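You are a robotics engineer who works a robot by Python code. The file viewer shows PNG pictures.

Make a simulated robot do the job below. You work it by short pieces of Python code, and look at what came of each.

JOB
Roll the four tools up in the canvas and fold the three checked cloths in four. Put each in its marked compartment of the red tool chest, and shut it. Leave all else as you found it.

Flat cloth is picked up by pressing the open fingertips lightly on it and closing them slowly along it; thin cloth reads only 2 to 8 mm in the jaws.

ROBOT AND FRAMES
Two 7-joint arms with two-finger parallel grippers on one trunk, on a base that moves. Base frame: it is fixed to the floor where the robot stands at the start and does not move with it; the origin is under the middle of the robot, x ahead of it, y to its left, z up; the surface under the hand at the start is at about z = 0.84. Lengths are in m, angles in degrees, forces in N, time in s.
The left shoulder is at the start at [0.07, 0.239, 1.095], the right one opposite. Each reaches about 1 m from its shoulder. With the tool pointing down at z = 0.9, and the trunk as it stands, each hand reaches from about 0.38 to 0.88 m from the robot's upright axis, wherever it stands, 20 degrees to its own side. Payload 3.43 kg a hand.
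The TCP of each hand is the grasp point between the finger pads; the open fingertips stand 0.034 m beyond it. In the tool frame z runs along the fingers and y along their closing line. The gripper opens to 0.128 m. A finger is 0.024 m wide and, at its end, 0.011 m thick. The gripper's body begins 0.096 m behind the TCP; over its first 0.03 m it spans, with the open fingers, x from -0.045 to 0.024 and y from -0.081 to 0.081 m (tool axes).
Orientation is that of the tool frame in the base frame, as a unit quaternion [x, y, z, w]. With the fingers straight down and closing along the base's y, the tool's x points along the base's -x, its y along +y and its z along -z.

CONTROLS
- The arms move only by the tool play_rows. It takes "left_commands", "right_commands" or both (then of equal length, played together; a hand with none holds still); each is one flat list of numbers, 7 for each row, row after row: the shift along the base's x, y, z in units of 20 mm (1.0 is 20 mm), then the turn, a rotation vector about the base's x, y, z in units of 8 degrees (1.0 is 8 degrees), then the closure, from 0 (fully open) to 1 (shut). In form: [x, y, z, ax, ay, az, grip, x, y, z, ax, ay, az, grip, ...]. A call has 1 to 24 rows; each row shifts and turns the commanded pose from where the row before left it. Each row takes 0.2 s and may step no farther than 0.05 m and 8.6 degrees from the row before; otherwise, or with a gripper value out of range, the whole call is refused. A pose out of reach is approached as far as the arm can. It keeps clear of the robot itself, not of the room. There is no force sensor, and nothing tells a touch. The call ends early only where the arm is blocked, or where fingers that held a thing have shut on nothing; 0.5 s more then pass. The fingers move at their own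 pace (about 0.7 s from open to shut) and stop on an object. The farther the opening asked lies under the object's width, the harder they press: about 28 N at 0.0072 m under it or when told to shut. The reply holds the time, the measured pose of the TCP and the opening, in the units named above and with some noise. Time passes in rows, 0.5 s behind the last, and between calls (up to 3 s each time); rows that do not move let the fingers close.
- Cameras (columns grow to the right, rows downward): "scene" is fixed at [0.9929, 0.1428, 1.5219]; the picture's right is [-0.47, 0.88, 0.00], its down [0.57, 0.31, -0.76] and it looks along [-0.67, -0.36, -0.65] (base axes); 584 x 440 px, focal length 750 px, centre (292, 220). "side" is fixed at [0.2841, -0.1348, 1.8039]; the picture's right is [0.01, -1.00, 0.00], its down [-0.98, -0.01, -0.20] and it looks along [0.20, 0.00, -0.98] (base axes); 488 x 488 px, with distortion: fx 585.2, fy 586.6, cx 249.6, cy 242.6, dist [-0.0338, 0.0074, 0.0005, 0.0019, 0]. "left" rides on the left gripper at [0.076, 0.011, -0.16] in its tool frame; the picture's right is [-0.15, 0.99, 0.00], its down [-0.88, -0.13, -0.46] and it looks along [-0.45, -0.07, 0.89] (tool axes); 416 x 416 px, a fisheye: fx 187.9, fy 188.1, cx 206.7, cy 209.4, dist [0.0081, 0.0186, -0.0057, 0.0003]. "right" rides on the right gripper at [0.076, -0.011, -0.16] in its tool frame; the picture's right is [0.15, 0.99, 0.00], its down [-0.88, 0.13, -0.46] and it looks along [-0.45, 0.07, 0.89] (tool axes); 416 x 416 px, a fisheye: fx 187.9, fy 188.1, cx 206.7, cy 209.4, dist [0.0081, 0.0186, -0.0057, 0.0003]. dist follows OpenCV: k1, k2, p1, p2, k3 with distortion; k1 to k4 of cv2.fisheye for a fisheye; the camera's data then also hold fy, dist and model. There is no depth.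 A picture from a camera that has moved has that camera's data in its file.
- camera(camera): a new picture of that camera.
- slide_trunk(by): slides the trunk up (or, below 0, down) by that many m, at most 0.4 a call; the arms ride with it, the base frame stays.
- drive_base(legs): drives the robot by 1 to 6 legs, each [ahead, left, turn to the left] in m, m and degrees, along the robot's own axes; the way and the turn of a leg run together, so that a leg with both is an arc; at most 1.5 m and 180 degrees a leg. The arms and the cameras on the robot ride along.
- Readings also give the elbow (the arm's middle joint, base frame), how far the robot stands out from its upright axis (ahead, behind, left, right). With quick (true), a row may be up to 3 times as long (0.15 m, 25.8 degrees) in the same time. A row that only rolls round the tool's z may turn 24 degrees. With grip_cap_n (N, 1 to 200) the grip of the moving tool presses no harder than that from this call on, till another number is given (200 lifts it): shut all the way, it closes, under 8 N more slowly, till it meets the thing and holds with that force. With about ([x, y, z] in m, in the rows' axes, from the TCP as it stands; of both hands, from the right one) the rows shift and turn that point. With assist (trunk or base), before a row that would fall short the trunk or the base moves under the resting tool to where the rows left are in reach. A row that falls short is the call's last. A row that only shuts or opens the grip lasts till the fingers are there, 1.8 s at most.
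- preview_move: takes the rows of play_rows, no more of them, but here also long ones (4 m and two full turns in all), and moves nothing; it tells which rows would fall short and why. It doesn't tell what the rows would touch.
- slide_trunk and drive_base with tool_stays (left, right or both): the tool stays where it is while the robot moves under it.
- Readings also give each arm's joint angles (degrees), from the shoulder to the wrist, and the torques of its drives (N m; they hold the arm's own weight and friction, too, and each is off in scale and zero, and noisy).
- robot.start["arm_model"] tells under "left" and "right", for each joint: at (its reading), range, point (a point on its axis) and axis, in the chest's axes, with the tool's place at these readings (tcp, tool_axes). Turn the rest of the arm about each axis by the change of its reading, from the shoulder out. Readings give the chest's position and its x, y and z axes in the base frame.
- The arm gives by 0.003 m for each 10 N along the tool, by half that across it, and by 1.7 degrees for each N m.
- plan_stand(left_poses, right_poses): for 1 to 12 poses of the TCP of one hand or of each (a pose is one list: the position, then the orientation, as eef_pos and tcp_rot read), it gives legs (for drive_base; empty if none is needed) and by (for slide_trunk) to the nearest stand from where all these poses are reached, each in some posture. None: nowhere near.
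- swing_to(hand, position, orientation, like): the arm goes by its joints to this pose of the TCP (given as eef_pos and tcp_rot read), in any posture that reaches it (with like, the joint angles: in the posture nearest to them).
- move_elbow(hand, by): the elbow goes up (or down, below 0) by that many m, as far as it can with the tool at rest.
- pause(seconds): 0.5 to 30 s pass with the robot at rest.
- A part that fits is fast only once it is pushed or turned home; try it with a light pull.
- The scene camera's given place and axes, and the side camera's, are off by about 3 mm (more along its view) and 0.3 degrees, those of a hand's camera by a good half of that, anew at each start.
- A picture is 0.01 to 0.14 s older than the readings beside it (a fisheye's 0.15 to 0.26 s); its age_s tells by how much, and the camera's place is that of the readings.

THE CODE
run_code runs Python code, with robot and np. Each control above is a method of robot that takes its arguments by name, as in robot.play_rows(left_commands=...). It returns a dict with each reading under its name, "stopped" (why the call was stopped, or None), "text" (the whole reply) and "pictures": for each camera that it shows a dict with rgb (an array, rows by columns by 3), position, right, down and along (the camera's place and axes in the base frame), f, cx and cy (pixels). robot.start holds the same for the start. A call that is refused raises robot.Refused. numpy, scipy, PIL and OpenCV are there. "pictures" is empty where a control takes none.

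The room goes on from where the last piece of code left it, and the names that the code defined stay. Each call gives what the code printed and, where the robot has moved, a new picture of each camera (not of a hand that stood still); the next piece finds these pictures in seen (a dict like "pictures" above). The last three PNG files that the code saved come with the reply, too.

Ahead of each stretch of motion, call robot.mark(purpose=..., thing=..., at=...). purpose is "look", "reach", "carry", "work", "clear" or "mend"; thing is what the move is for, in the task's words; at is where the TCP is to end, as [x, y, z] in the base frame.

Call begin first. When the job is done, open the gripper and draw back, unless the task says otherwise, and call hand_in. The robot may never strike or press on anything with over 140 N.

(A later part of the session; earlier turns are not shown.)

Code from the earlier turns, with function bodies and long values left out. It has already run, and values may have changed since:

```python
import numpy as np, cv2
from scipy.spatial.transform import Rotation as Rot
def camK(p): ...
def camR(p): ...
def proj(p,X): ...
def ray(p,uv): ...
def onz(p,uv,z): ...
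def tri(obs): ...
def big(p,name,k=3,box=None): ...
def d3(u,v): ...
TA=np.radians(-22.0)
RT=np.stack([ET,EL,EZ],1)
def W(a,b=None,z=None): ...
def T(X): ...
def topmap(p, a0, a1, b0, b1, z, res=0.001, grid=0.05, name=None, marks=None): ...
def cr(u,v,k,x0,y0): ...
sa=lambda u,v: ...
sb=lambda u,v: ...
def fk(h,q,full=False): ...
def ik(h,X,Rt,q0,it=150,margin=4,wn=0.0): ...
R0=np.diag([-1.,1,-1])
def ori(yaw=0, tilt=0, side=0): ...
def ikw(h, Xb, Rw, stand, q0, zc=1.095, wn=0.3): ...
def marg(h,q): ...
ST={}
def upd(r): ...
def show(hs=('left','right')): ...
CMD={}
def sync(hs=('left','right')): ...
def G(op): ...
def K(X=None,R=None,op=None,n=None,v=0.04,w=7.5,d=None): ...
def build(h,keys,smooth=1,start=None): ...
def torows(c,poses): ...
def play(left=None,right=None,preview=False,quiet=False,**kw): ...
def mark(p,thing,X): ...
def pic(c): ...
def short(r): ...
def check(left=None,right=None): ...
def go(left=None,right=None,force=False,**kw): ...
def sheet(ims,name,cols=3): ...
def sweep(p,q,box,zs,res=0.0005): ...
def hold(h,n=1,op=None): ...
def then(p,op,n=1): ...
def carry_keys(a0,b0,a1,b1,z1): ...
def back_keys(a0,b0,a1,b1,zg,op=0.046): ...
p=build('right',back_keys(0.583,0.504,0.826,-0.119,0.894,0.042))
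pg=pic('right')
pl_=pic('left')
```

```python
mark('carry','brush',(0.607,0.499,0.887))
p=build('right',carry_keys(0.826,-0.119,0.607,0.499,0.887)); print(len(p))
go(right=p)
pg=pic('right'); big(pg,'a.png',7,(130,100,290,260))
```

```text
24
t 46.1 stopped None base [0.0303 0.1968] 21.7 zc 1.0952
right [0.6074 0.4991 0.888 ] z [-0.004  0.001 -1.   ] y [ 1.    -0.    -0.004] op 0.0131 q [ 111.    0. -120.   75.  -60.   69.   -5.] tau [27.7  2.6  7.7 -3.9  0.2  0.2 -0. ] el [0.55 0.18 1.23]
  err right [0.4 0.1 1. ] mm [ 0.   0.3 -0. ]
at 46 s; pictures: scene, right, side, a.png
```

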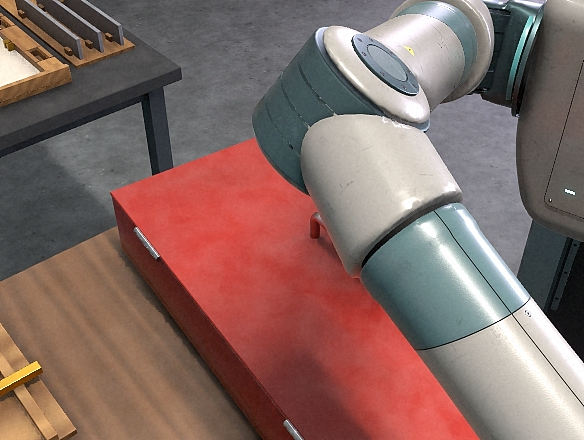

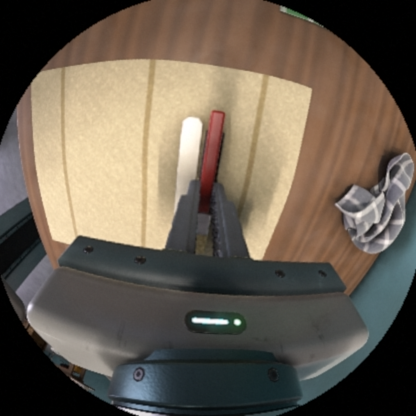

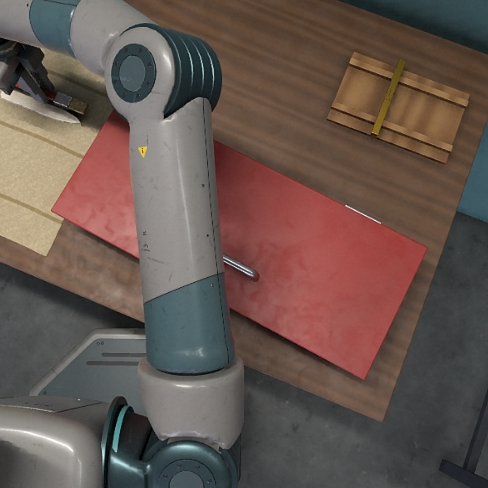

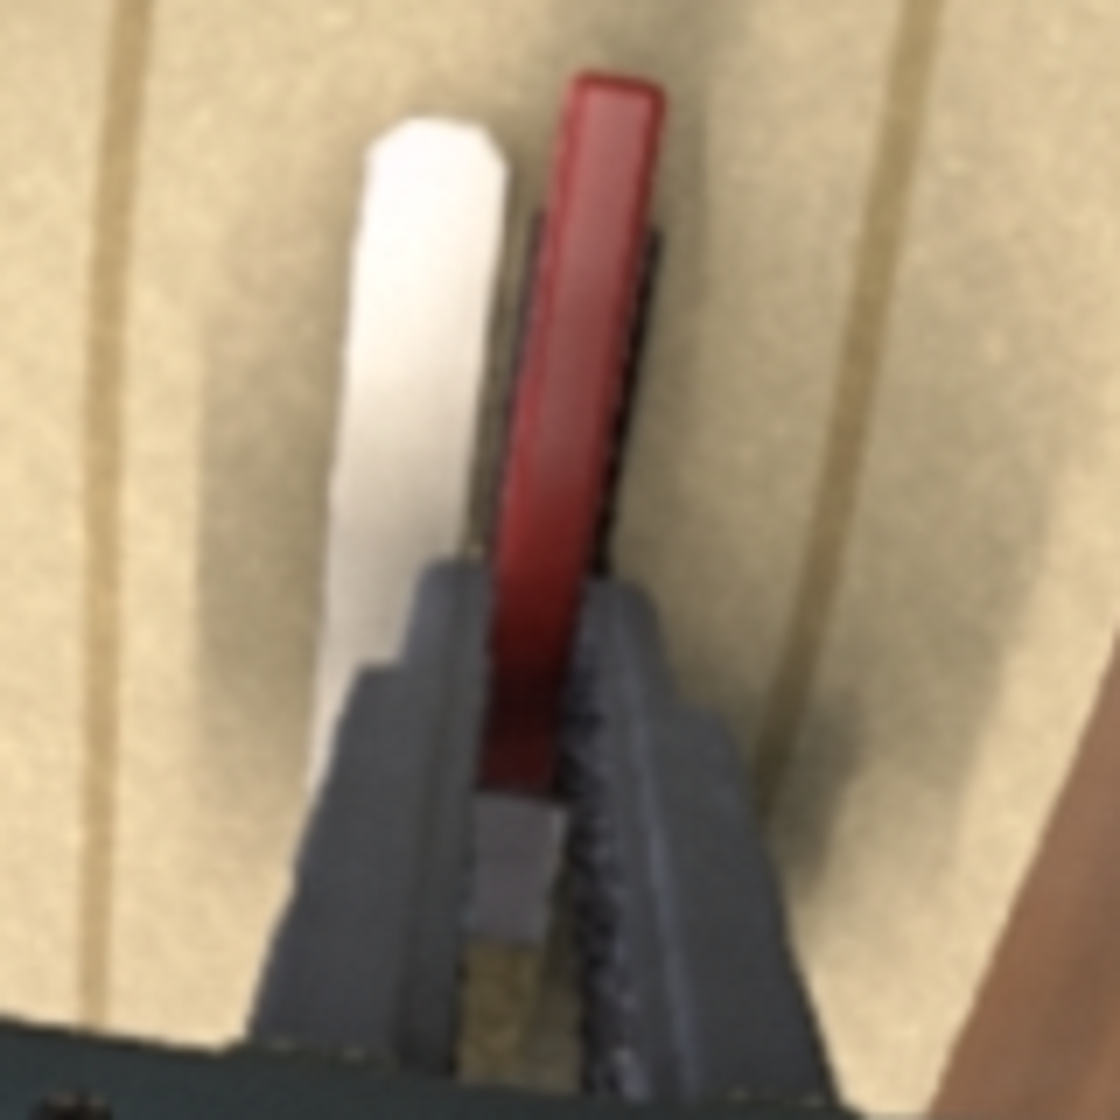

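```python
mark('clear','brush',(0.607,0.499,0.945))
go(right=hold('right',1,0.026),quiet=True)
mark('reach','brass bar',(0.824,-0.068,0.894))
p=build('right',back_keys(0.607,0.499,0.824,-0.068,0.894,0.042)); print(len(p))
go(right=then(p,0))
pg=pic('right'); pl_=pic('left'); big(pg,'a.png',5,(130,100,290,260)); topmap(pl_,0.5,0.75,0.35,0.66,0.855,0.0004,0.02,'b.png');
```

```text
21
t 53.5 stopped None base [0.0303 0.1968] 21.7 zc 1.0952
right [ 0.8242 -0.0685  0.8948] z [ 0.    -0.002 -1.   ] y [ 0.007  1.    -0.002] op 0.0116 q [ 111.   60. -117.   77.  -78.   83. -143.] tau [20.6 -8.   9.1 -1.   0.4  0.  -0. ] el [ 0.53 -0.24  1.17]
  err right [ 0.2 -0.5  0.8] mm [-0.1 -0.  -0.4]
at 53 s; pictures: scene, right, side, a.png, b.png
```

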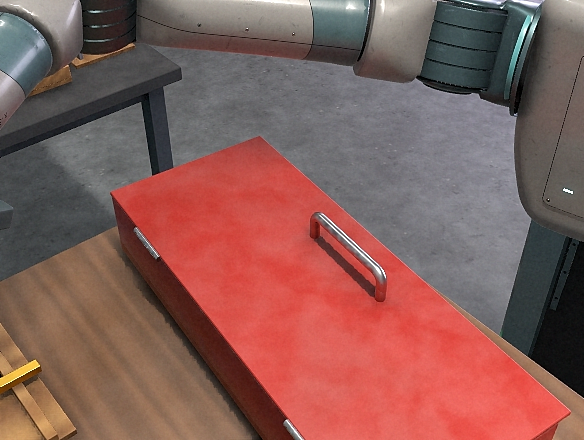

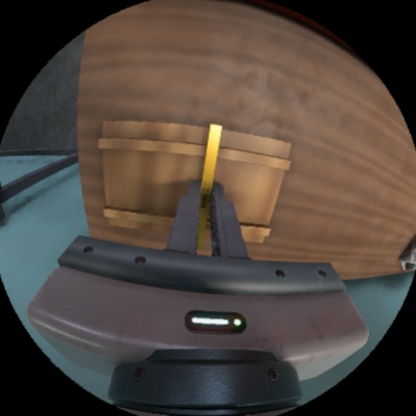

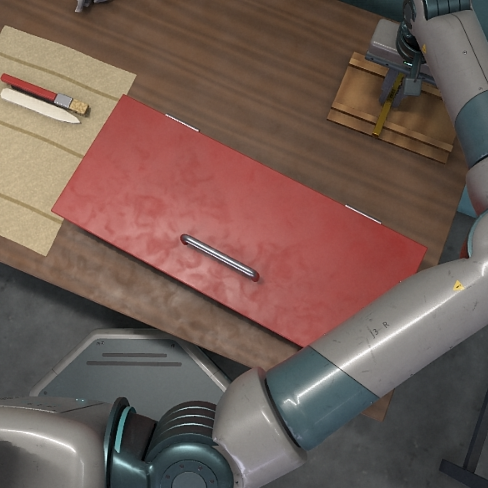

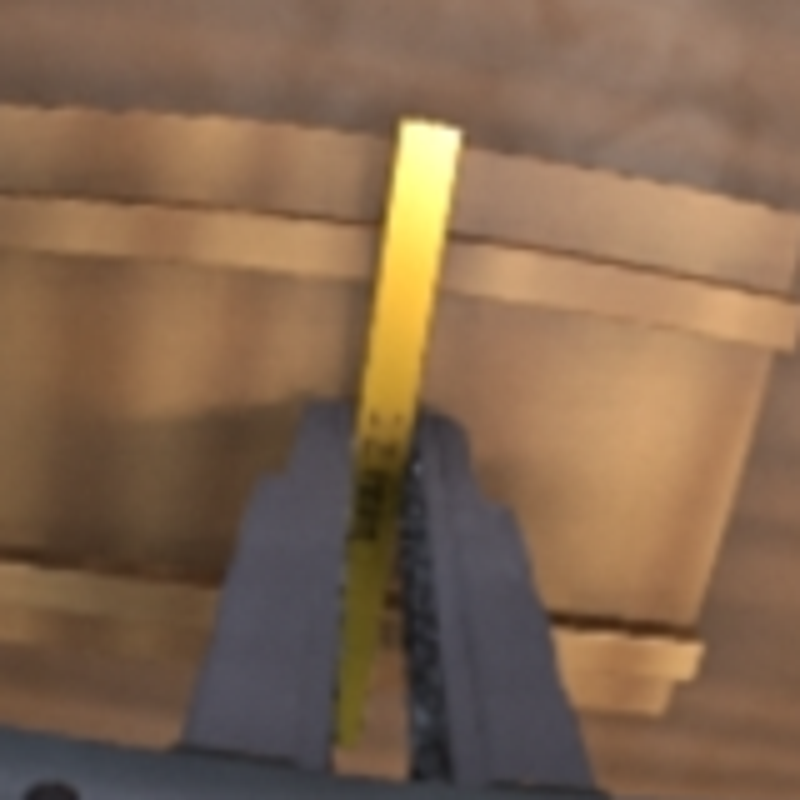

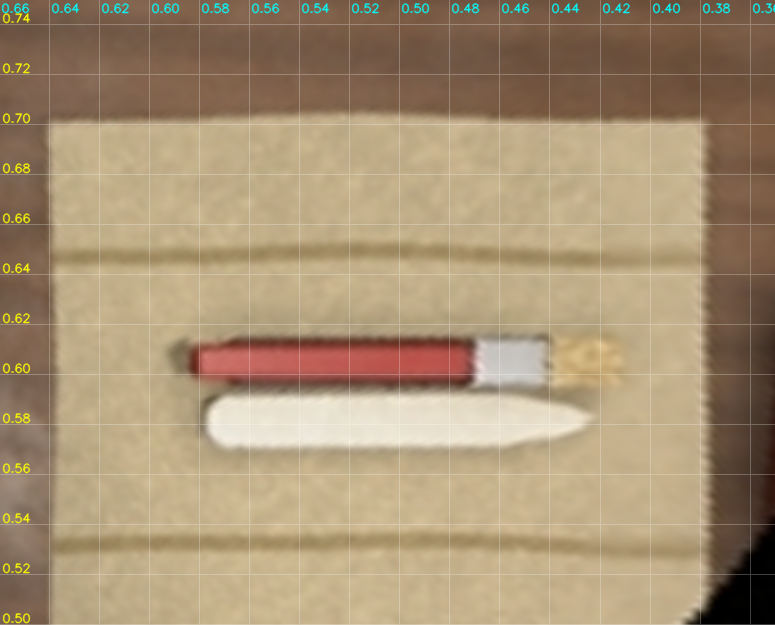

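```python
mark('carry','brass bar',(0.5805,0.502,0.887))
p=build('right',carry_keys(0.824,-0.068,0.5805,0.502,0.887)); print(len(p))
go(right=p)
pg=pic('right'); big(pg,'a.png',7,(130,100,290,260))
# plan the rolling stand
def sweep_ik(h,stand,X,yaw,tilts,q0,zc=1.095):
    q=q0; out=[]
    for t in tilts:
        q,e,el=ikw(h,X,ori(yaw,t),stand,q,zc); out.append((t,q.round(0),round(e,4),el.round(2)))
    return out
for h,yaw,X in [('right',-90,(0.56,0.48,1.02)),('left',90,(0.56,0.52,1.02))]:
    q0=ST['right']['q'].copy()
    for tl in ([0,-20,-40,-60,-75],[0,20,40,60,80,100,120]):
        for o in sweep_ik(h,(0.0,0.5,0),X,yaw,tl,q0): print(h,*o)
```

```text
23
t 59.2 stopped None base [0.0303 0.1968] 21.7 zc 1.0954
right [0.5803 0.5016 0.8881] z [-0.007 -0.003 -1.   ] y [ 1.    -0.    -0.007] op 0.0116 q [ 112.   -1. -120.   79.  -60.   68.   -1.] tau [28.1  3.   7.9 -3.8  0.3  0.1 -0. ] el [0.54 0.18 1.24]
  err right [-0.2 -0.4  1.1] mm [-0.2  0.4 -0. ]
right 0 [ 115.   18. -100.   96.  -66.   85.  -15.] 0.0 [0.45 0.16 1.27]
right -20 [ 113.   13. -105.   80.  -48.   95.  -27.] 0.0001 [0.46 0.19 1.25]
right -40 [ 108.    7. -110.   62.  -34.  109.  -35.] 0.0001 [0.48 0.24 1.22]
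right -60 [ 115.    0. -140.   61.   -4.  109.  -51.] 0.0425 [0.46 0.28 1.26]
right -75 [ 110.    9. -130.   61.   -3.  109.  -40.] 0.1081 [0.47 0.22 1.23]
right 0 [ 115.   18. -100.   96.  -66.   85.  -15.] 0.0 [0.45 0.16 1.27]
right 20 [117.  20. -99. 112. -86.  81.   1.] 0.0 [0.44 0.15 1.28]
right 40 [ 119.   19. -103.  125. -108.   82.   19.] 0.0 [0.43 0.16 1.29]
right 60 [ 122.   12. -113.  135. -130.   90.   38.] 0.0001 [0.43 0.2  1.31]
right 80 [ 125.   -1. -130.  138. -145.  103.   60.] 0.0002 [0.43 0.3  1.33]
right 100 [ 134.  -14. -137.  135. -141.  103.   73.] 0.0639 [0.38 0.39 1.36]
right 120 [ 137.  -14. -137.  132. -143.  103.   71.] 0.1503 [0.36 0.39 1.38]
left 0 [ 115.   17. -100.   96.  -66.   85.  -15.] 0.0 [0.45 0.84 1.27]
left -20 [ 113.   13. -105.   79.  -48.   95.  -27.] 0.0001 [0.46 0.81 1.25]
left -40 [ 108.    7. -110.   62.  -34.  109.  -35.] 0.0001 [0.48 0.76 1.22]
left -60 [ 115.   -0. -140.   61.   -4.  109.  -51.] 0.0425 [0.46 0.72 1.25]
left -75 [ 110.    9. -130.   61.   -3.  109.  -39.] 0.1075 [0.47 0.78 1.22]
left 0 [ 115.   17. -100.   96.  -66.   85.  -15.] 0.0 [0.45 0.84 1.27]
left 20 [117.  20. -99. 111. -86.  81.   1.] 0.0 [0.44 0.85 1.28]
left 40 [ 119.   18. -103.  125. -108.   82.   19.] 0.0 [0.43 0.84 1.29]
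left 60 [ 122.   12. -113.  134. -130.   90.   38.] 0.0001 [0.43 0.8  1.31]
left 80 [ 125.   -2. -130.  138. -145.  103.   60.] 0.0002 [0.43 0.7  1.33]
left 100 [ 134.  -14. -137.  135. -141.  103.   73.] 0.0637 [0.38 0.61 1.36]
left 120 [ 137.  -14. -137.  132. -143.  103.   71.] 0.1501 [0.36 0.61 1.38]
at 59 s; pictures: scene, right, side, a.png
```

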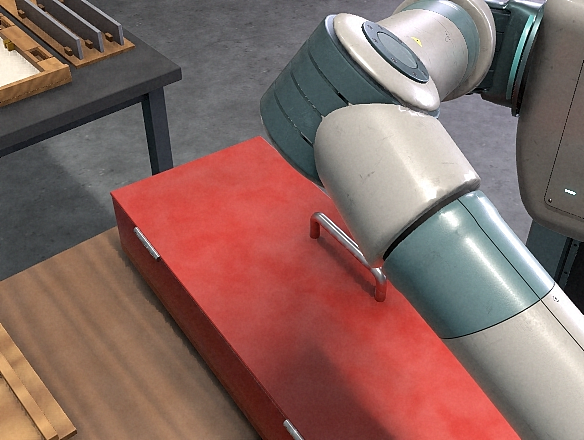

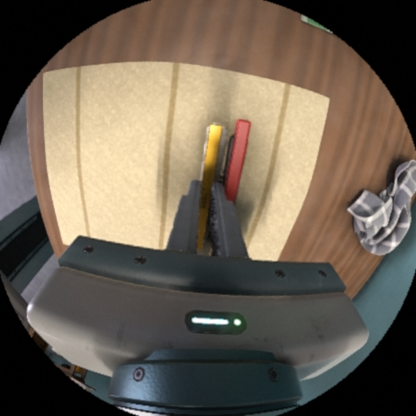

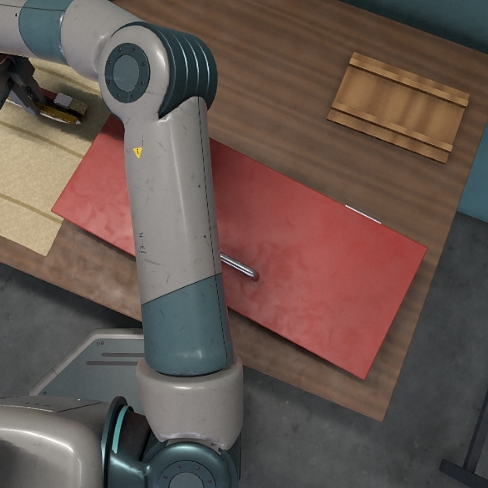

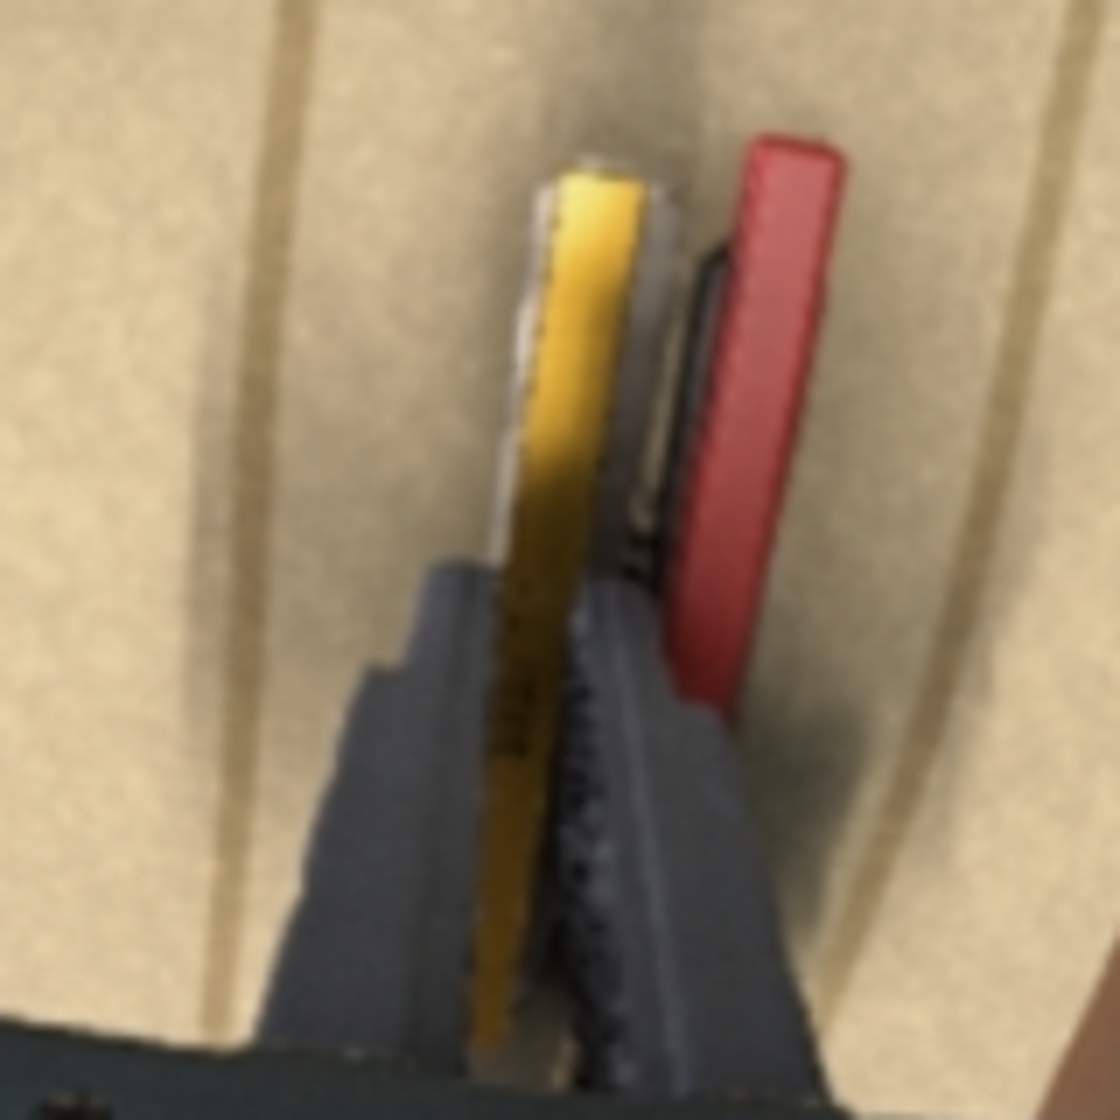

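```python
mark('clear','brass bar',(0.62,0.44,1.01))
go(right=hold('right',2,0.0165)+build('right',[K((0.5805,0.502,0.93),op=0.0165,n=2),K((0.62,0.44,1.01),op=0.04,n=3)],start=dict(CMD['right'],g=G(0.0165))))
pl_=pic('left'); topmap(pl_,0.5,0.75,0.35,0.66,0.855,0.0004,0.02,'b.png');
lib7=r'''
def ori2(h,tilt=0,side=0):
    s=1 if h=='left' else -1
    return RT@Rot.from_euler('y',-tilt,degrees=True).as_matrix()@Rot.from_euler('x',-s*side,degrees=True).as_matrix()@Rot.from_euler('z',s*90,degrees=True).as_matrix()@R0
'''
open('lib.py','a').write(lib7); exec(lib7)
def trange(h,stand,X,side,zc,q0):
    res=[]
    for sg in (-1,1):
        q=q0; last=None; zmin=9
        for t in range(0,150,10):
            q,e,el=ikw(h,X,ori2(h,sg*t,side),stand,q,zc)
            if e>0.002: break
            last=sg*t
        res.append(last)
    return res
for side in [20,35,45]:
    for zc in [1.095,1.2,1.3]:
        print(side,zc,[(d,trange('right',(0.56-d,0.5,0),(0.56,0.475,1.0),side,zc,ST['right']['q'])) for d in [0.5,0.56,0.62]])
```

```text
t 61.5 stopped None base [0.0303 0.1968] 21.7 zc 1.0953
right [0.6196 0.4395 1.011 ] z [-0.008 -0.002 -1.   ] y [ 1.    -0.    -0.008] op 0.0397 q [ 121.    8. -116.   79.  -55.   78.   -8.] tau [26.8  2.3  7.7 -4.8  0.3  0.2 -0. ] el [0.54 0.11 1.3 ]
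  err right [-0.4 -0.5  1. ] mm [-0.1  0.5 -0. ]
20 1.095 [(0.5, [-90, 30]), (0.56, [-60, 50]), (0.62, [-50, 60])]
20 1.2 [(0.5, [-80, 30]), (0.56, [-70, 50]), (0.62, [-50, 50])]
20 1.3 [(0.5, [-80, 40]), (0.56, [-60, 40]), (0.62, [-50, 40])]
35 1.095 [(0.5, [-140, 30]), (0.56, [-140, 60]), (0.62, [-70, 140])]
35 1.2 [(0.5, [-140, 30]), (0.56, [-90, 140]), (0.62, [-70, 140])]
35 1.3 [(0.5, [-110, 140]), (0.56, [-80, 140]), (0.62, [-60, 140])]
45 1.095 [(0.5, [-140, 30]), (0.56, [-140, 140]), (0.62, [-140, 140])]
45 1.2 [(0.5, [-140, 40]), (0.56, [-140, 140]), (0.62, [-90, 140])]
45 1.3 [(0.5, [-140, 140]), (0.56, [-140, 140]), (0.62, [-70, 140])]
at 62 s; pictures: scene, right, side, b.png
```

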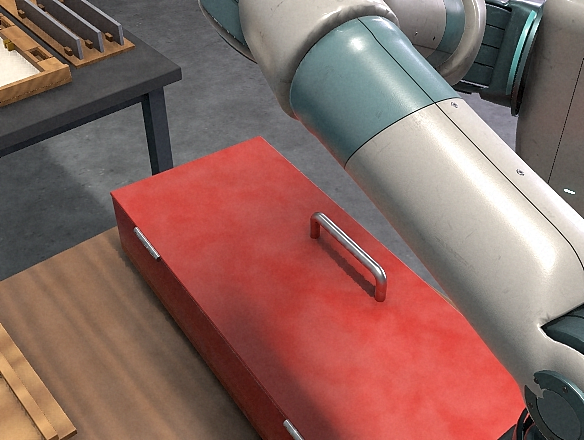

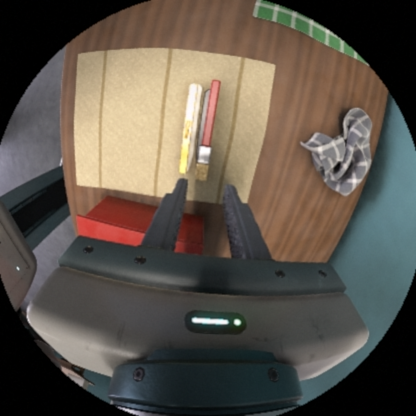

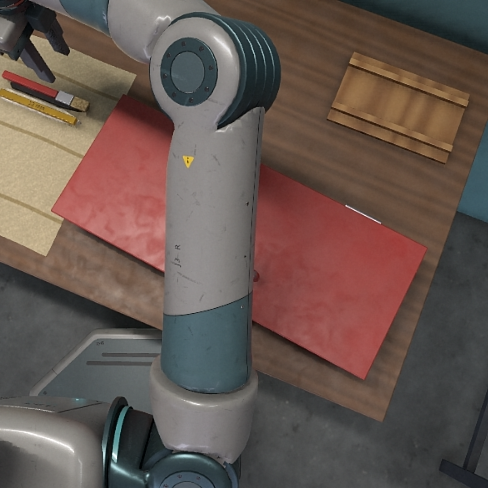

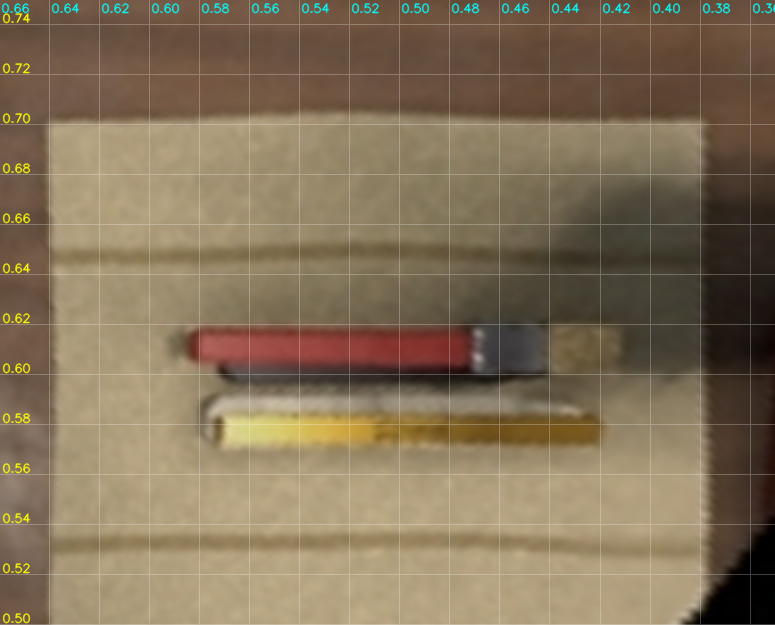

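```python
P6=dict(seen)
mark('work','four tools',(0.574,0.50,0.877))
p=build('right',[K((0.596,0.50,0.93),op=0.068,n=3),K((0.596,0.50,0.8765),n=2)])
for op in (0.058,0.05,0.044): p=then(p,op)
go(right=then(p,0),grip_cap_n=12)
pg=pic('right'); big(pg,'a.png',7,(130,100,290,260))
```

```text
t 69.4 stopped None base [0.0303 0.1968] 21.7 zc 1.0949
right [0.596  0.4999 0.8772] z [-0.008 -0.002 -1.   ] y [ 1.    -0.    -0.008] op 0.0414 q [ 110.   -0. -120.   76.  -60.   68.   -3.] tau [27.8  2.2  7.7 -3.9  0.1  0.1 -0. ] el [0.55 0.18 1.23]
  err right [ 0.  -0.1  0.7] mm [-0.1  0.5 -0. ]
at 70 s; pictures: scene, right, side, a.png
```

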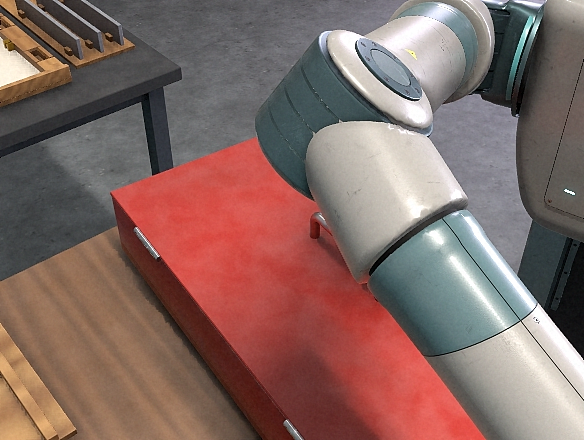

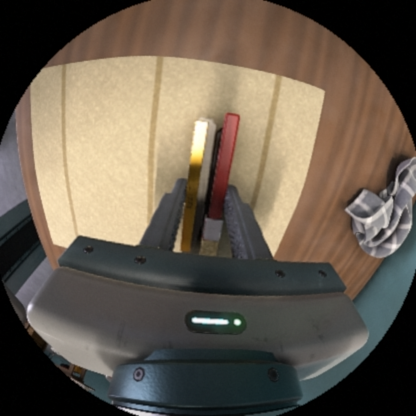

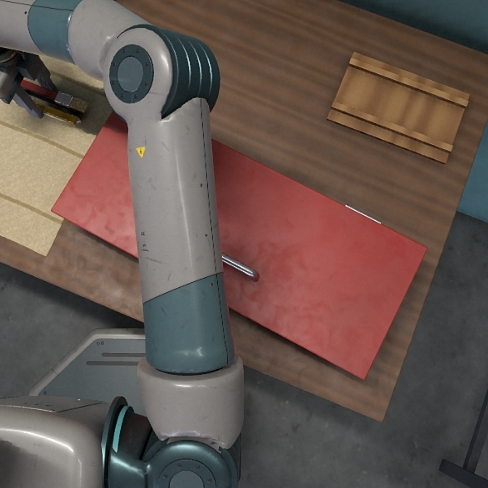

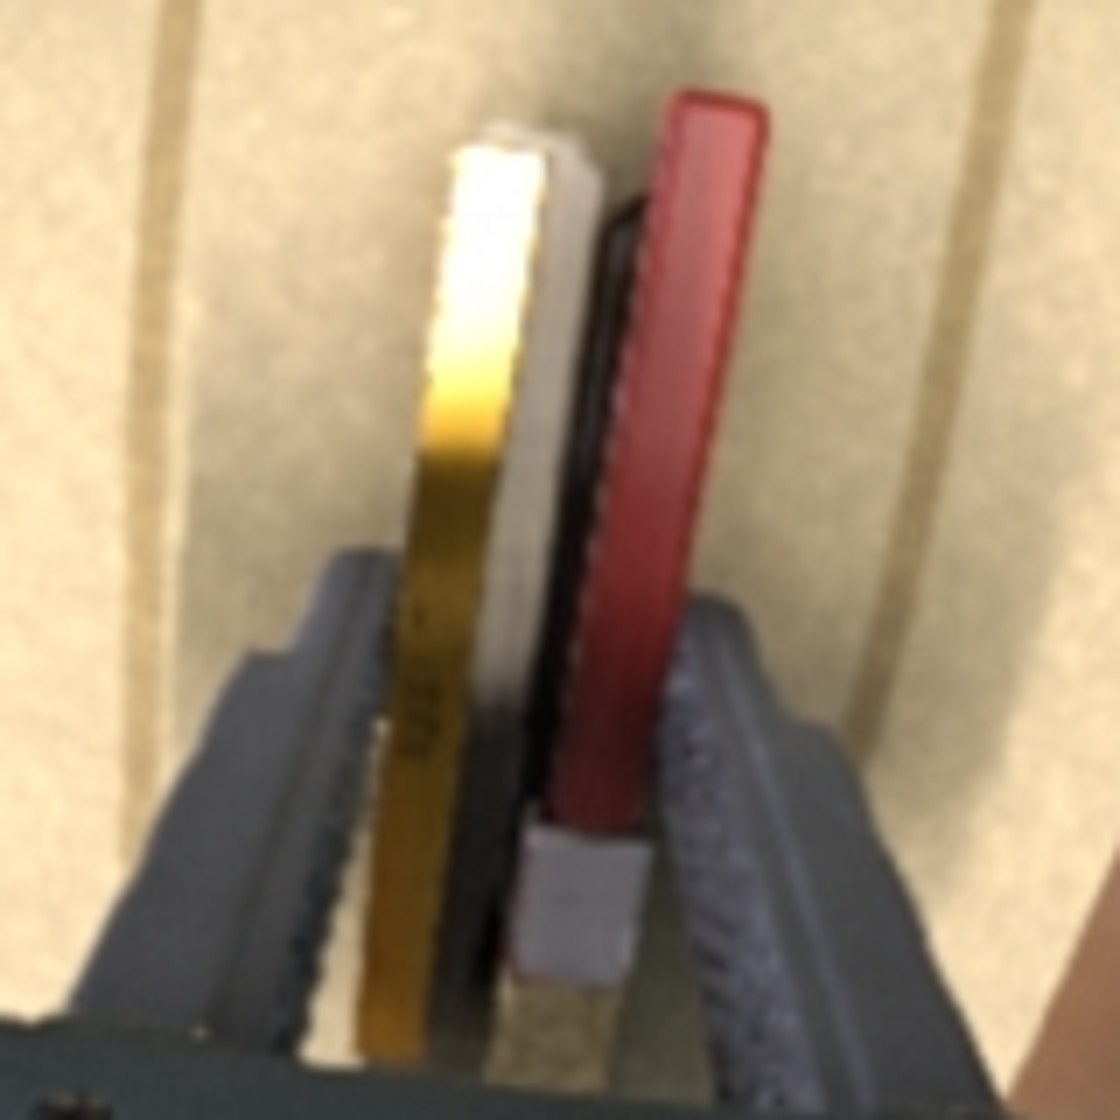

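```python
go(right=then(build('right',[K(d=(-0.004,0,0.005),n=1),K((0.579,0.50,0.8815),n=2),K((0.576,0.50,0.8765),n=1)]),0.054),quiet=True)
mark('reach','canvas',(0.69,0.40,0.99))
go(right=build('right',[K((0.576,0.50,0.925),n=2),K((0.69,0.40,0.99),op=0.04,n=4)]))
lib8=r'''
def base():
    r=ST['r']; x,y,hd=r['robot x, y, heading']; return np.r_[T([x,y,0])[:2],hd-np.degrees(TA)]
def drive(a,b,hd,stays=None):
    a0,b0,h0=base(); th=np.radians(hd-h0); c,s=np.cos(np.radians(h0)),np.sin(np.radians(h0))
    d=np.array([c*(a-a0)+s*(b-b0),-s*(a-a0)+c*(b-b0)])
    if abs(th)>1e-3:
        M=np.array([[np.sin(th),-(1-np.cos(th))],[1-np.cos(th),np.sin(th)]])/th; d=np.linalg.solve(M,d)
    kw=dict(tool_stays=stays) if stays else {}
    r=upd(robot.drive_base(legs=[[float(d[0]),float(d[1]),float(np.degrees(th))]],**kw)); sync(); show()
    if r['stopped']: print(r['text'])
    return r
'''
open('lib.py','a').write(lib8); exec(lib8)
r=drive(-0.01,0.56,0,'both')
```

```text
t 76.2 stopped None base [0.0303 0.1968] 21.7 zc 1.0948
right [0.6899 0.3992 0.9912] z [ 0.  0. -1.] y [ 1.    -0.007  0.   ] op 0.0393 q [ 118.   12. -119.   74.  -57.   78.  -16.] tau [27.1 -0.3  7.2 -4.5  0.2  0.1  0.1] el [0.56 0.09 1.28]
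  err right [-0.1 -0.8  1.2] mm [ 0.   0.  -0.4]
t 84.1 stopped None base [-0.016   0.5571] 0.6 zc 1.0951
left [0.6605 0.7717 1.0902] z [-0.001 -0.003 -1.   ] y [-0.659  0.752 -0.002] op 0.076 q [116.  30. -99.  76. -69.  99. -93.] tau [29.  -2.2  8.4 -1.9  0.  -0.1 -0. ] el [0.4  0.99 1.26]
right [0.6909 0.4006 0.9906] z [-0.007 -0.003 -1.   ] y [ 1.     0.004 -0.007] op 0.0393 q [ 117.   23. -118.   76.  -62.   82.  -45.] tau [28.  -1.7  8.2 -3.5  0.2  0.1  0. ] el [0.43 0.18 1.26]
at 84 s; pictures: scene, right, left, side
```

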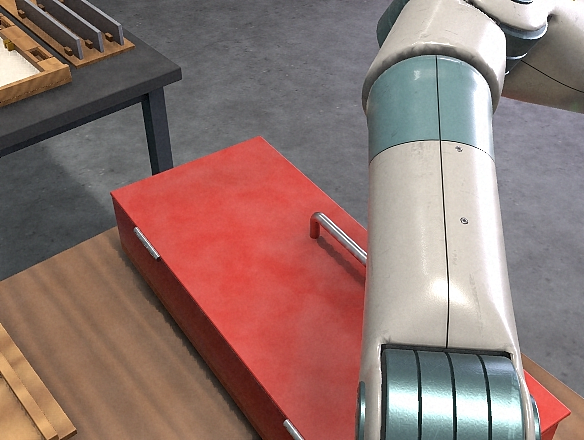

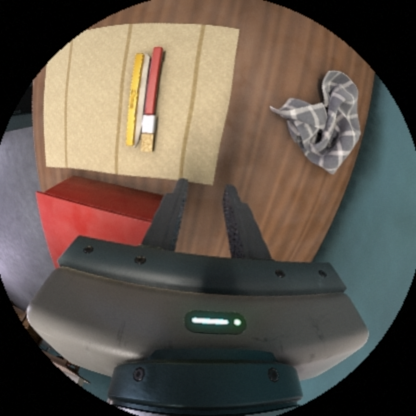

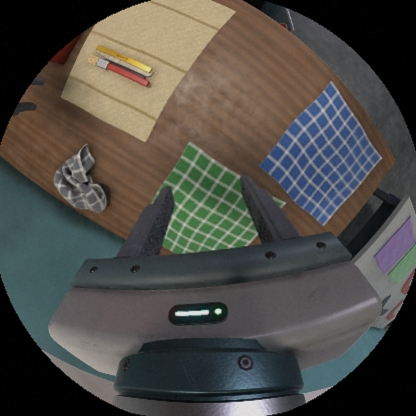

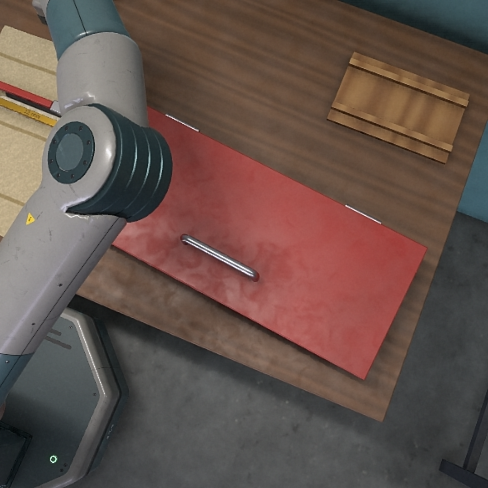

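```python
P7=dict(seen)
sheet([topmap(P7[c],0.32,0.74,0.32,0.68,0.841,0.0006,0.02) for c in ('left','right')],'a.png',2)
def force(h,tau0,tau=None):
    s=ST[h]; x,r,pts,axs=fk(h,s['q'],True); J=np.cross(axs,x-pts).T
    d=(s['tau'] if tau is None else tau)-tau0
    F=np.linalg.lstsq(J.T,-d,rcond=None)[0]
    return T(np.array(ST['r']['chest axes']).T@F)
print(ST['r']['text'])
```

```text
time_s: 84.1
left_eef_pos: [0.9015, 0.4681, 1.0902]
left_tcp_rot: [-0.167, 0.986, -0.001, -0.001]
left_opening: 0.076
left_joint angles: [116.3, 29.9, -99.2, 76.3, -69.0, 99.2, -93.2]
left_joint torques: [28.95, -2.22, 8.37, -1.93, 0.05, -0.14, -0.05]
left_elbow: [0.742, 0.765, 1.263]
right_eef_pos: [0.7906, 0.1126, 0.9906]
right_tcp_rot: [0.828, 0.561, -0.003, -0.002]
right_opening: 0.0393
right_joint angles: [116.8, 22.8, -117.7, 75.6, -61.7, 81.6, -45.0]
right_joint torques: [28.02, -1.71, 8.19, -3.46, 0.22, 0.09, 0.03]
right_elbow: [0.467, 0.009, 1.265]
trunk travel left (down, up): [-0.576, 0.364]
robot x, y, heading: [0.1938, 0.5225, -21.4]
stands out: [0.77, 0.3, 0.5, 0.47]
chest position: [0.2015, 0.52, 1.0951]
chest axes: [[0.931, -0.365, -0.0048], [0.365, 0.931, 0.0], [0.0045, -0.0017, 1.0]]
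at 84 s; pictures: a.png
```

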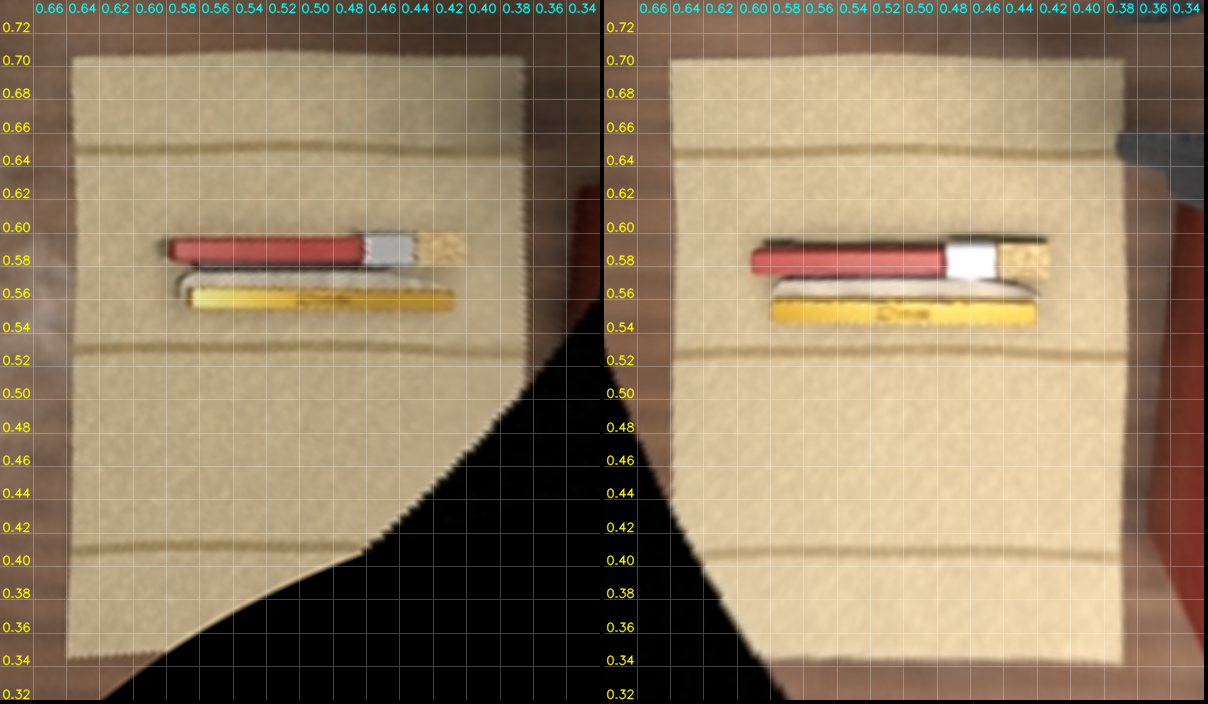

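```python
mark('reach','canvas',(0.681,0.395,0.872))
pl=build('left',[K((0.681,0.612,0.96),ori(90),0.04,n=7),K((0.681,0.610,0.895),n=2),K((0.681,0.610,0.880),n=1)])
pr=build('right',[K((0.681,0.394,0.96),ori(-90),0.04,n=7),K((0.681,0.394,0.895),n=2),K((0.681,0.394,0.880),n=1)])
go(pl,pr)
t0={h:ST[h]['tau'].copy() for h in ('left','right')}
go(build('left',[K((0.681,0.610,0.8725),n=2)],0),build('right',[K((0.681,0.394,0.8725),n=2)],0))
for h in t0: print(h,force(h,t0[h]))
```

```text
t 87.7 stopped None base [-0.016  0.557] 0.6 zc 1.0954
left [0.6796 0.6099 0.8805] z [-0.003  0.002 -1.   ] y [-1.     0.003  0.003] op 0.0401 q [ 102.   14. -108.   75.  -74.   79.  -33.] tau [32.9  2.2  8.8 -3.2 -0.2 -0.2 -0.1] el [0.47 0.87 1.18]
right [0.6804 0.395  0.8794] z [-0.001  0.006 -1.   ] y [ 1.     0.004 -0.001] op 0.0393 q [ 110.   25. -122.   82.  -68.   71.  -41.] tau [27.5 -2.2  8.3 -2.9  0.2  0.1  0. ] el [0.44 0.17 1.22]
  err left [-1.4 -0.1  0.5] mm [ 0.1  0.2 -0.2]
  err right [-0.6  1.  -0.6] mm [0.3 0.1 0.2]
t 88.3 stopped None base [-0.016  0.557] 0.6 zc 1.0955
left [0.6799 0.6103 0.8751] z [-0.003  0.002 -1.   ] y [-1.     0.003  0.003] op 0.0401 q [ 102.   14. -108.   75.  -74.   78.  -33.] tau [30.4  1.2  7.5 -1.9 -0.  -0.3 -0.1] el [0.47 0.87 1.17]
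right [0.6806 0.3955 0.8749] z [-0.001  0.006 -1.   ] y [ 1.     0.004 -0.001] op 0.0393 q [ 110.   25. -122.   82.  -68.   70.  -41.] tau [24.6 -1.4  6.6 -2.1  0.2  0.2  0. ] el [0.44 0.17 1.22]
  err left [-1.1  0.3  2.6] mm [ 0.1  0.2 -0.2]
  err right [-0.4  1.5  2.4] mm [0.3 0.1 0.2]
left [1.7709 0.7872 3.6977]
right [0.9806 1.3675 4.1439]
at 88 s; pictures: scene, right, left, side
```

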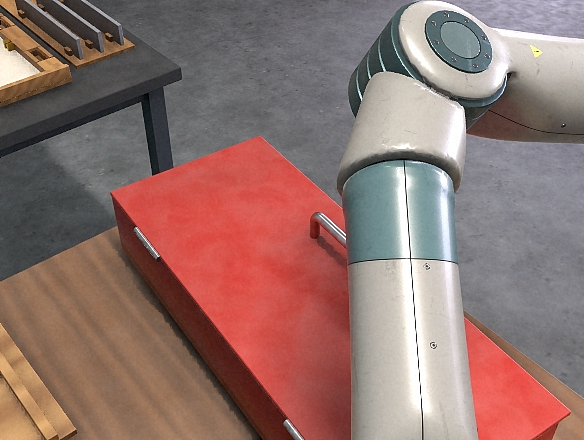

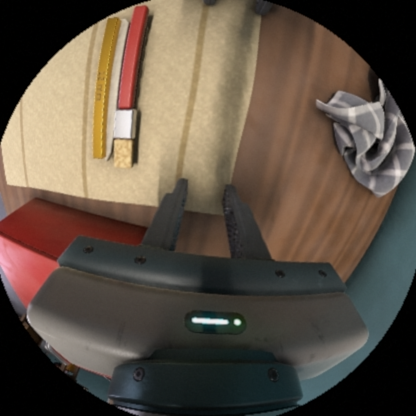

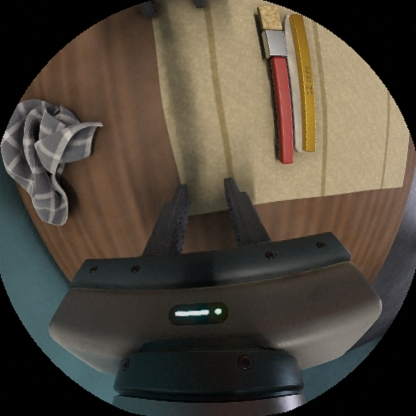

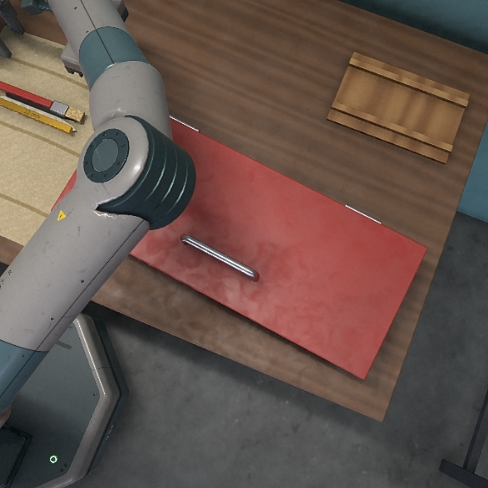

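```python
def pinch_rows(h,op0,shift,n=5,op1=0.013):
    # close from op0; shift = bench vector of total TCP travel
    c=CMD[h]; out=[]; sh=W(shift)
    for i in range(1,n+1):
        op=op0+(op1-op0)*i/n
        out.append((c['X']+sh*(op0-op)/(op0-0.004),c['R'],G(op)))
    out.append((c['X']+sh,c['R'],1.0)); out.append((c['X']+sh,c['R'],1.0))
    return out
mark('work','canvas',(0.663,0.394,0.8725))
go(pinch_rows('left',0.04,(-0.018,0,0)),pinch_rows('right',0.04,(-0.018,0,0)),grip_cap_n=25)
a=pic('left'); b=pic('right')
sheet([cv2.resize(x['rgb'][0:270,110:310],None,fx=3.5,fy=3.5,interpolation=cv2.INTER_CUBIC) for x in (a,b)],'a.png',2)
```

```text
t 90.3 stopped None base [-0.016  0.557] 0.6 zc 1.0954
left [0.6629 0.6097 0.8751] z [ 0.002  0.003 -1.   ] y [-1.    -0.001 -0.002] op 0.0021 q [ 103.   15. -109.   80.  -75.   78.  -29.] tau [28.2  2.1  7.2 -1.5 -0.1  0.4 -0.1] el [0.47 0.88 1.18]
right [0.6634 0.3958 0.8748] z [ 0.003  0.001 -1.   ] y [ 1.    -0.003  0.003] op 0.0074 q [ 111.   26. -122.   87.  -69.   69.  -37.] tau [23.2 -1.2  6.  -1.6  0.3  0.6 -0.1] el [0.44 0.16 1.22]
  err left [-0.1 -0.3  2.6] mm [ 0.2 -0.1  0.1]
  err right [0.4 1.8 2.3] mm [ 0.  -0.2 -0.2]
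at 90 s; pictures: scene, right, left, side, a.png
```

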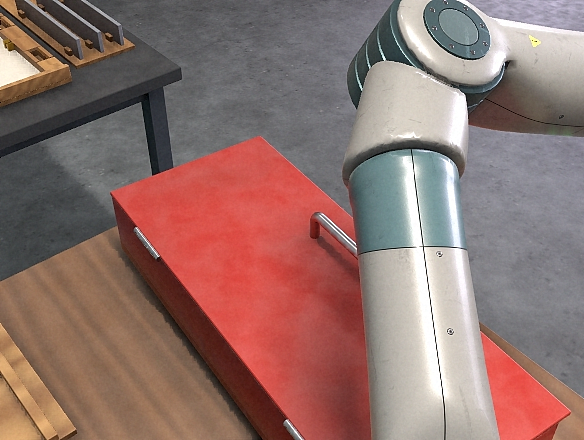

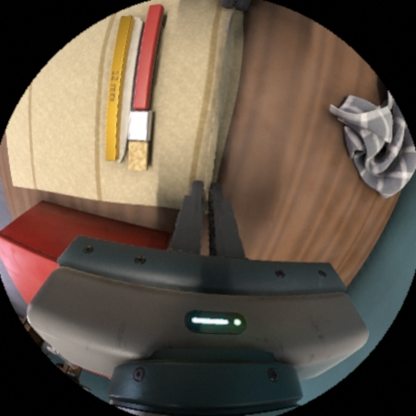

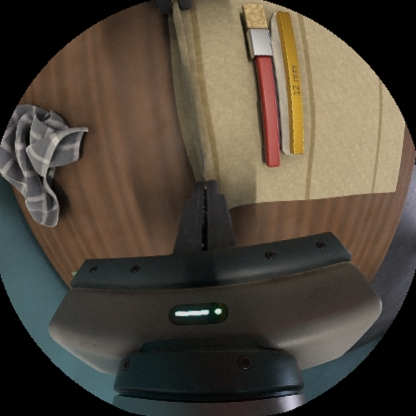

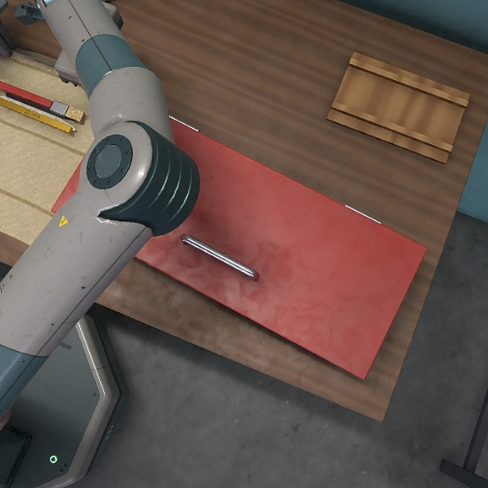

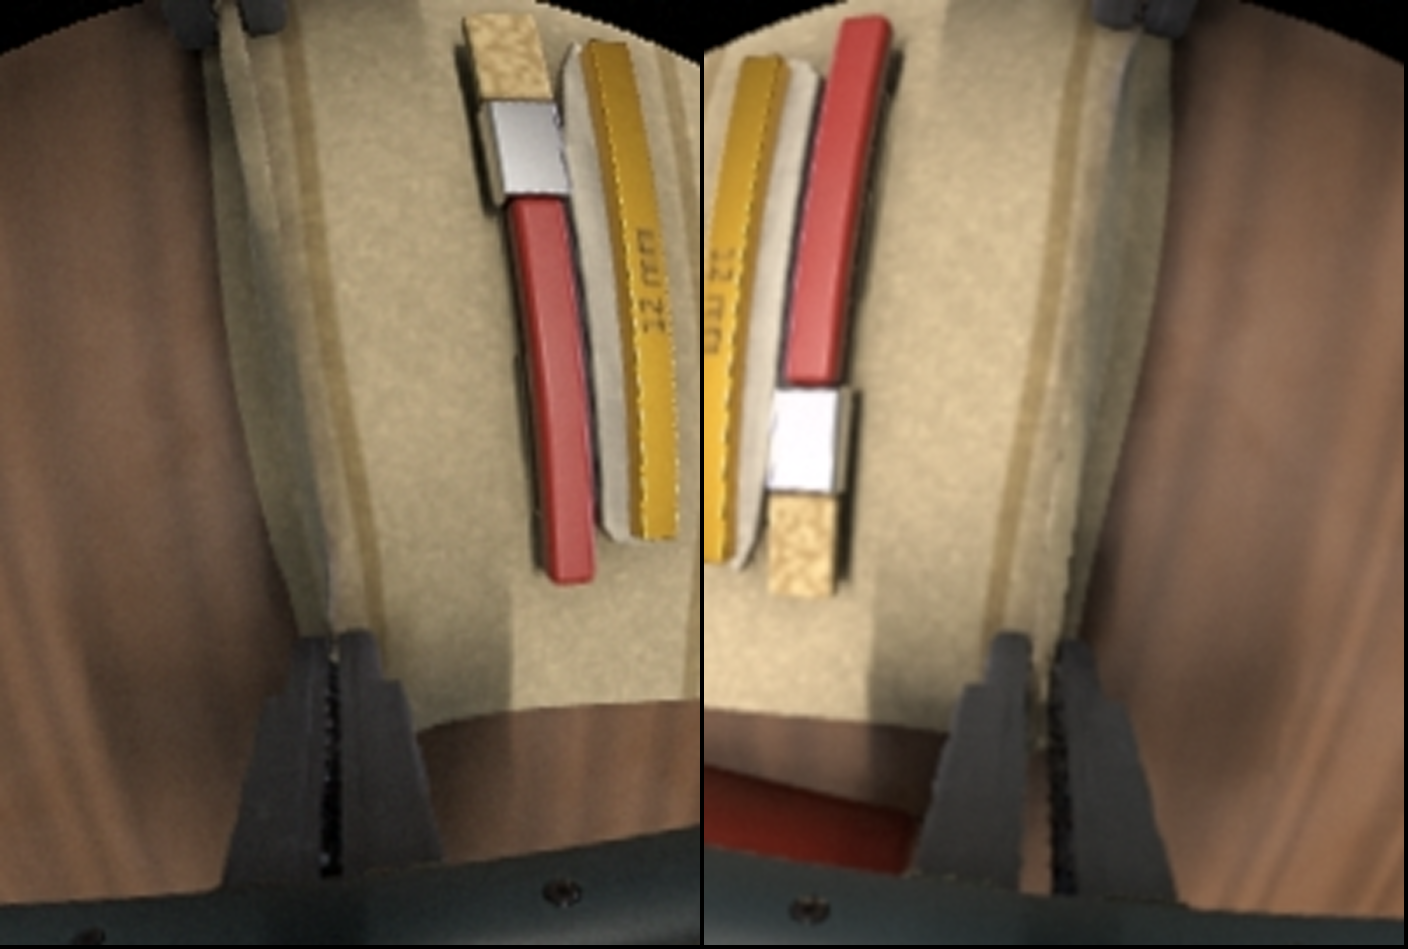

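```python
def TK(tip,R,op=None,n=None,s=0.034,**kw):
    return K(np.array(tip,float)-s*T(R[:,2]),R,op,n,**kw)
def both(f): return build('left',f('left')),build('right',f('right'))
bb={'left':0.609,'right':0.396}
mark('work','canvas',(0.533,0.396,0.897))
pl,pr=both(lambda h:[TK((0.648,bb[h],0.868),ori2(h,6),n=2),TK((0.622,bb[h],0.890),ori2(h,14),n=2),TK((0.585,bb[h],0.893),ori2(h,22),n=2),TK((0.550,bb[h],0.868),ori2(h,30),n=3)])
go(pl,pr)
a=pic('left'); b=pic('right')
def duo(name='a.png',k=3.3,box=(100,0,320,270)):
    a=pic('left'); b=pic('right')
    sheet([cv2.resize(x['rgb'][box[1]:box[3],box[0]:box[2]],None,fx=k,fy=k,interpolation=cv2.INTER_CUBIC) for x in (a,b)],name,2); return a,b
a,b=duo()
```

```text
t 93.1 stopped None base [-0.016  0.557] 0.6 zc 1.0961
left [0.5321 0.6082 0.8991] z [ 0.498  0.002 -0.867] y [-0.867 -0.001 -0.498] op 0.0021 q [ 114.   19. -115.  128. -112.   72.   23.] tau [25.6  1.2  8.  -2.2 -0.5  0.3  0. ] el [0.44 0.91 1.25]
right [0.5327 0.3966 0.8977] z [ 0.499 -0.003 -0.867] y [0.867 0.002 0.499] op 0.0023 q [ 120.   35. -125.  136. -117.   67.   17.] tau [20.5 -3.8  7.2 -0.9 -0.3  0.5  0. ] el [0.39 0.1  1.26]
  err left [-0.9 -0.8  1.7] mm [0.1 0.1 0.1]
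  err right [-0.3  0.6  0.3] mm [-0.2  0.1  0. ]
at 93 s; pictures: scene, right, left, side, a.png
```

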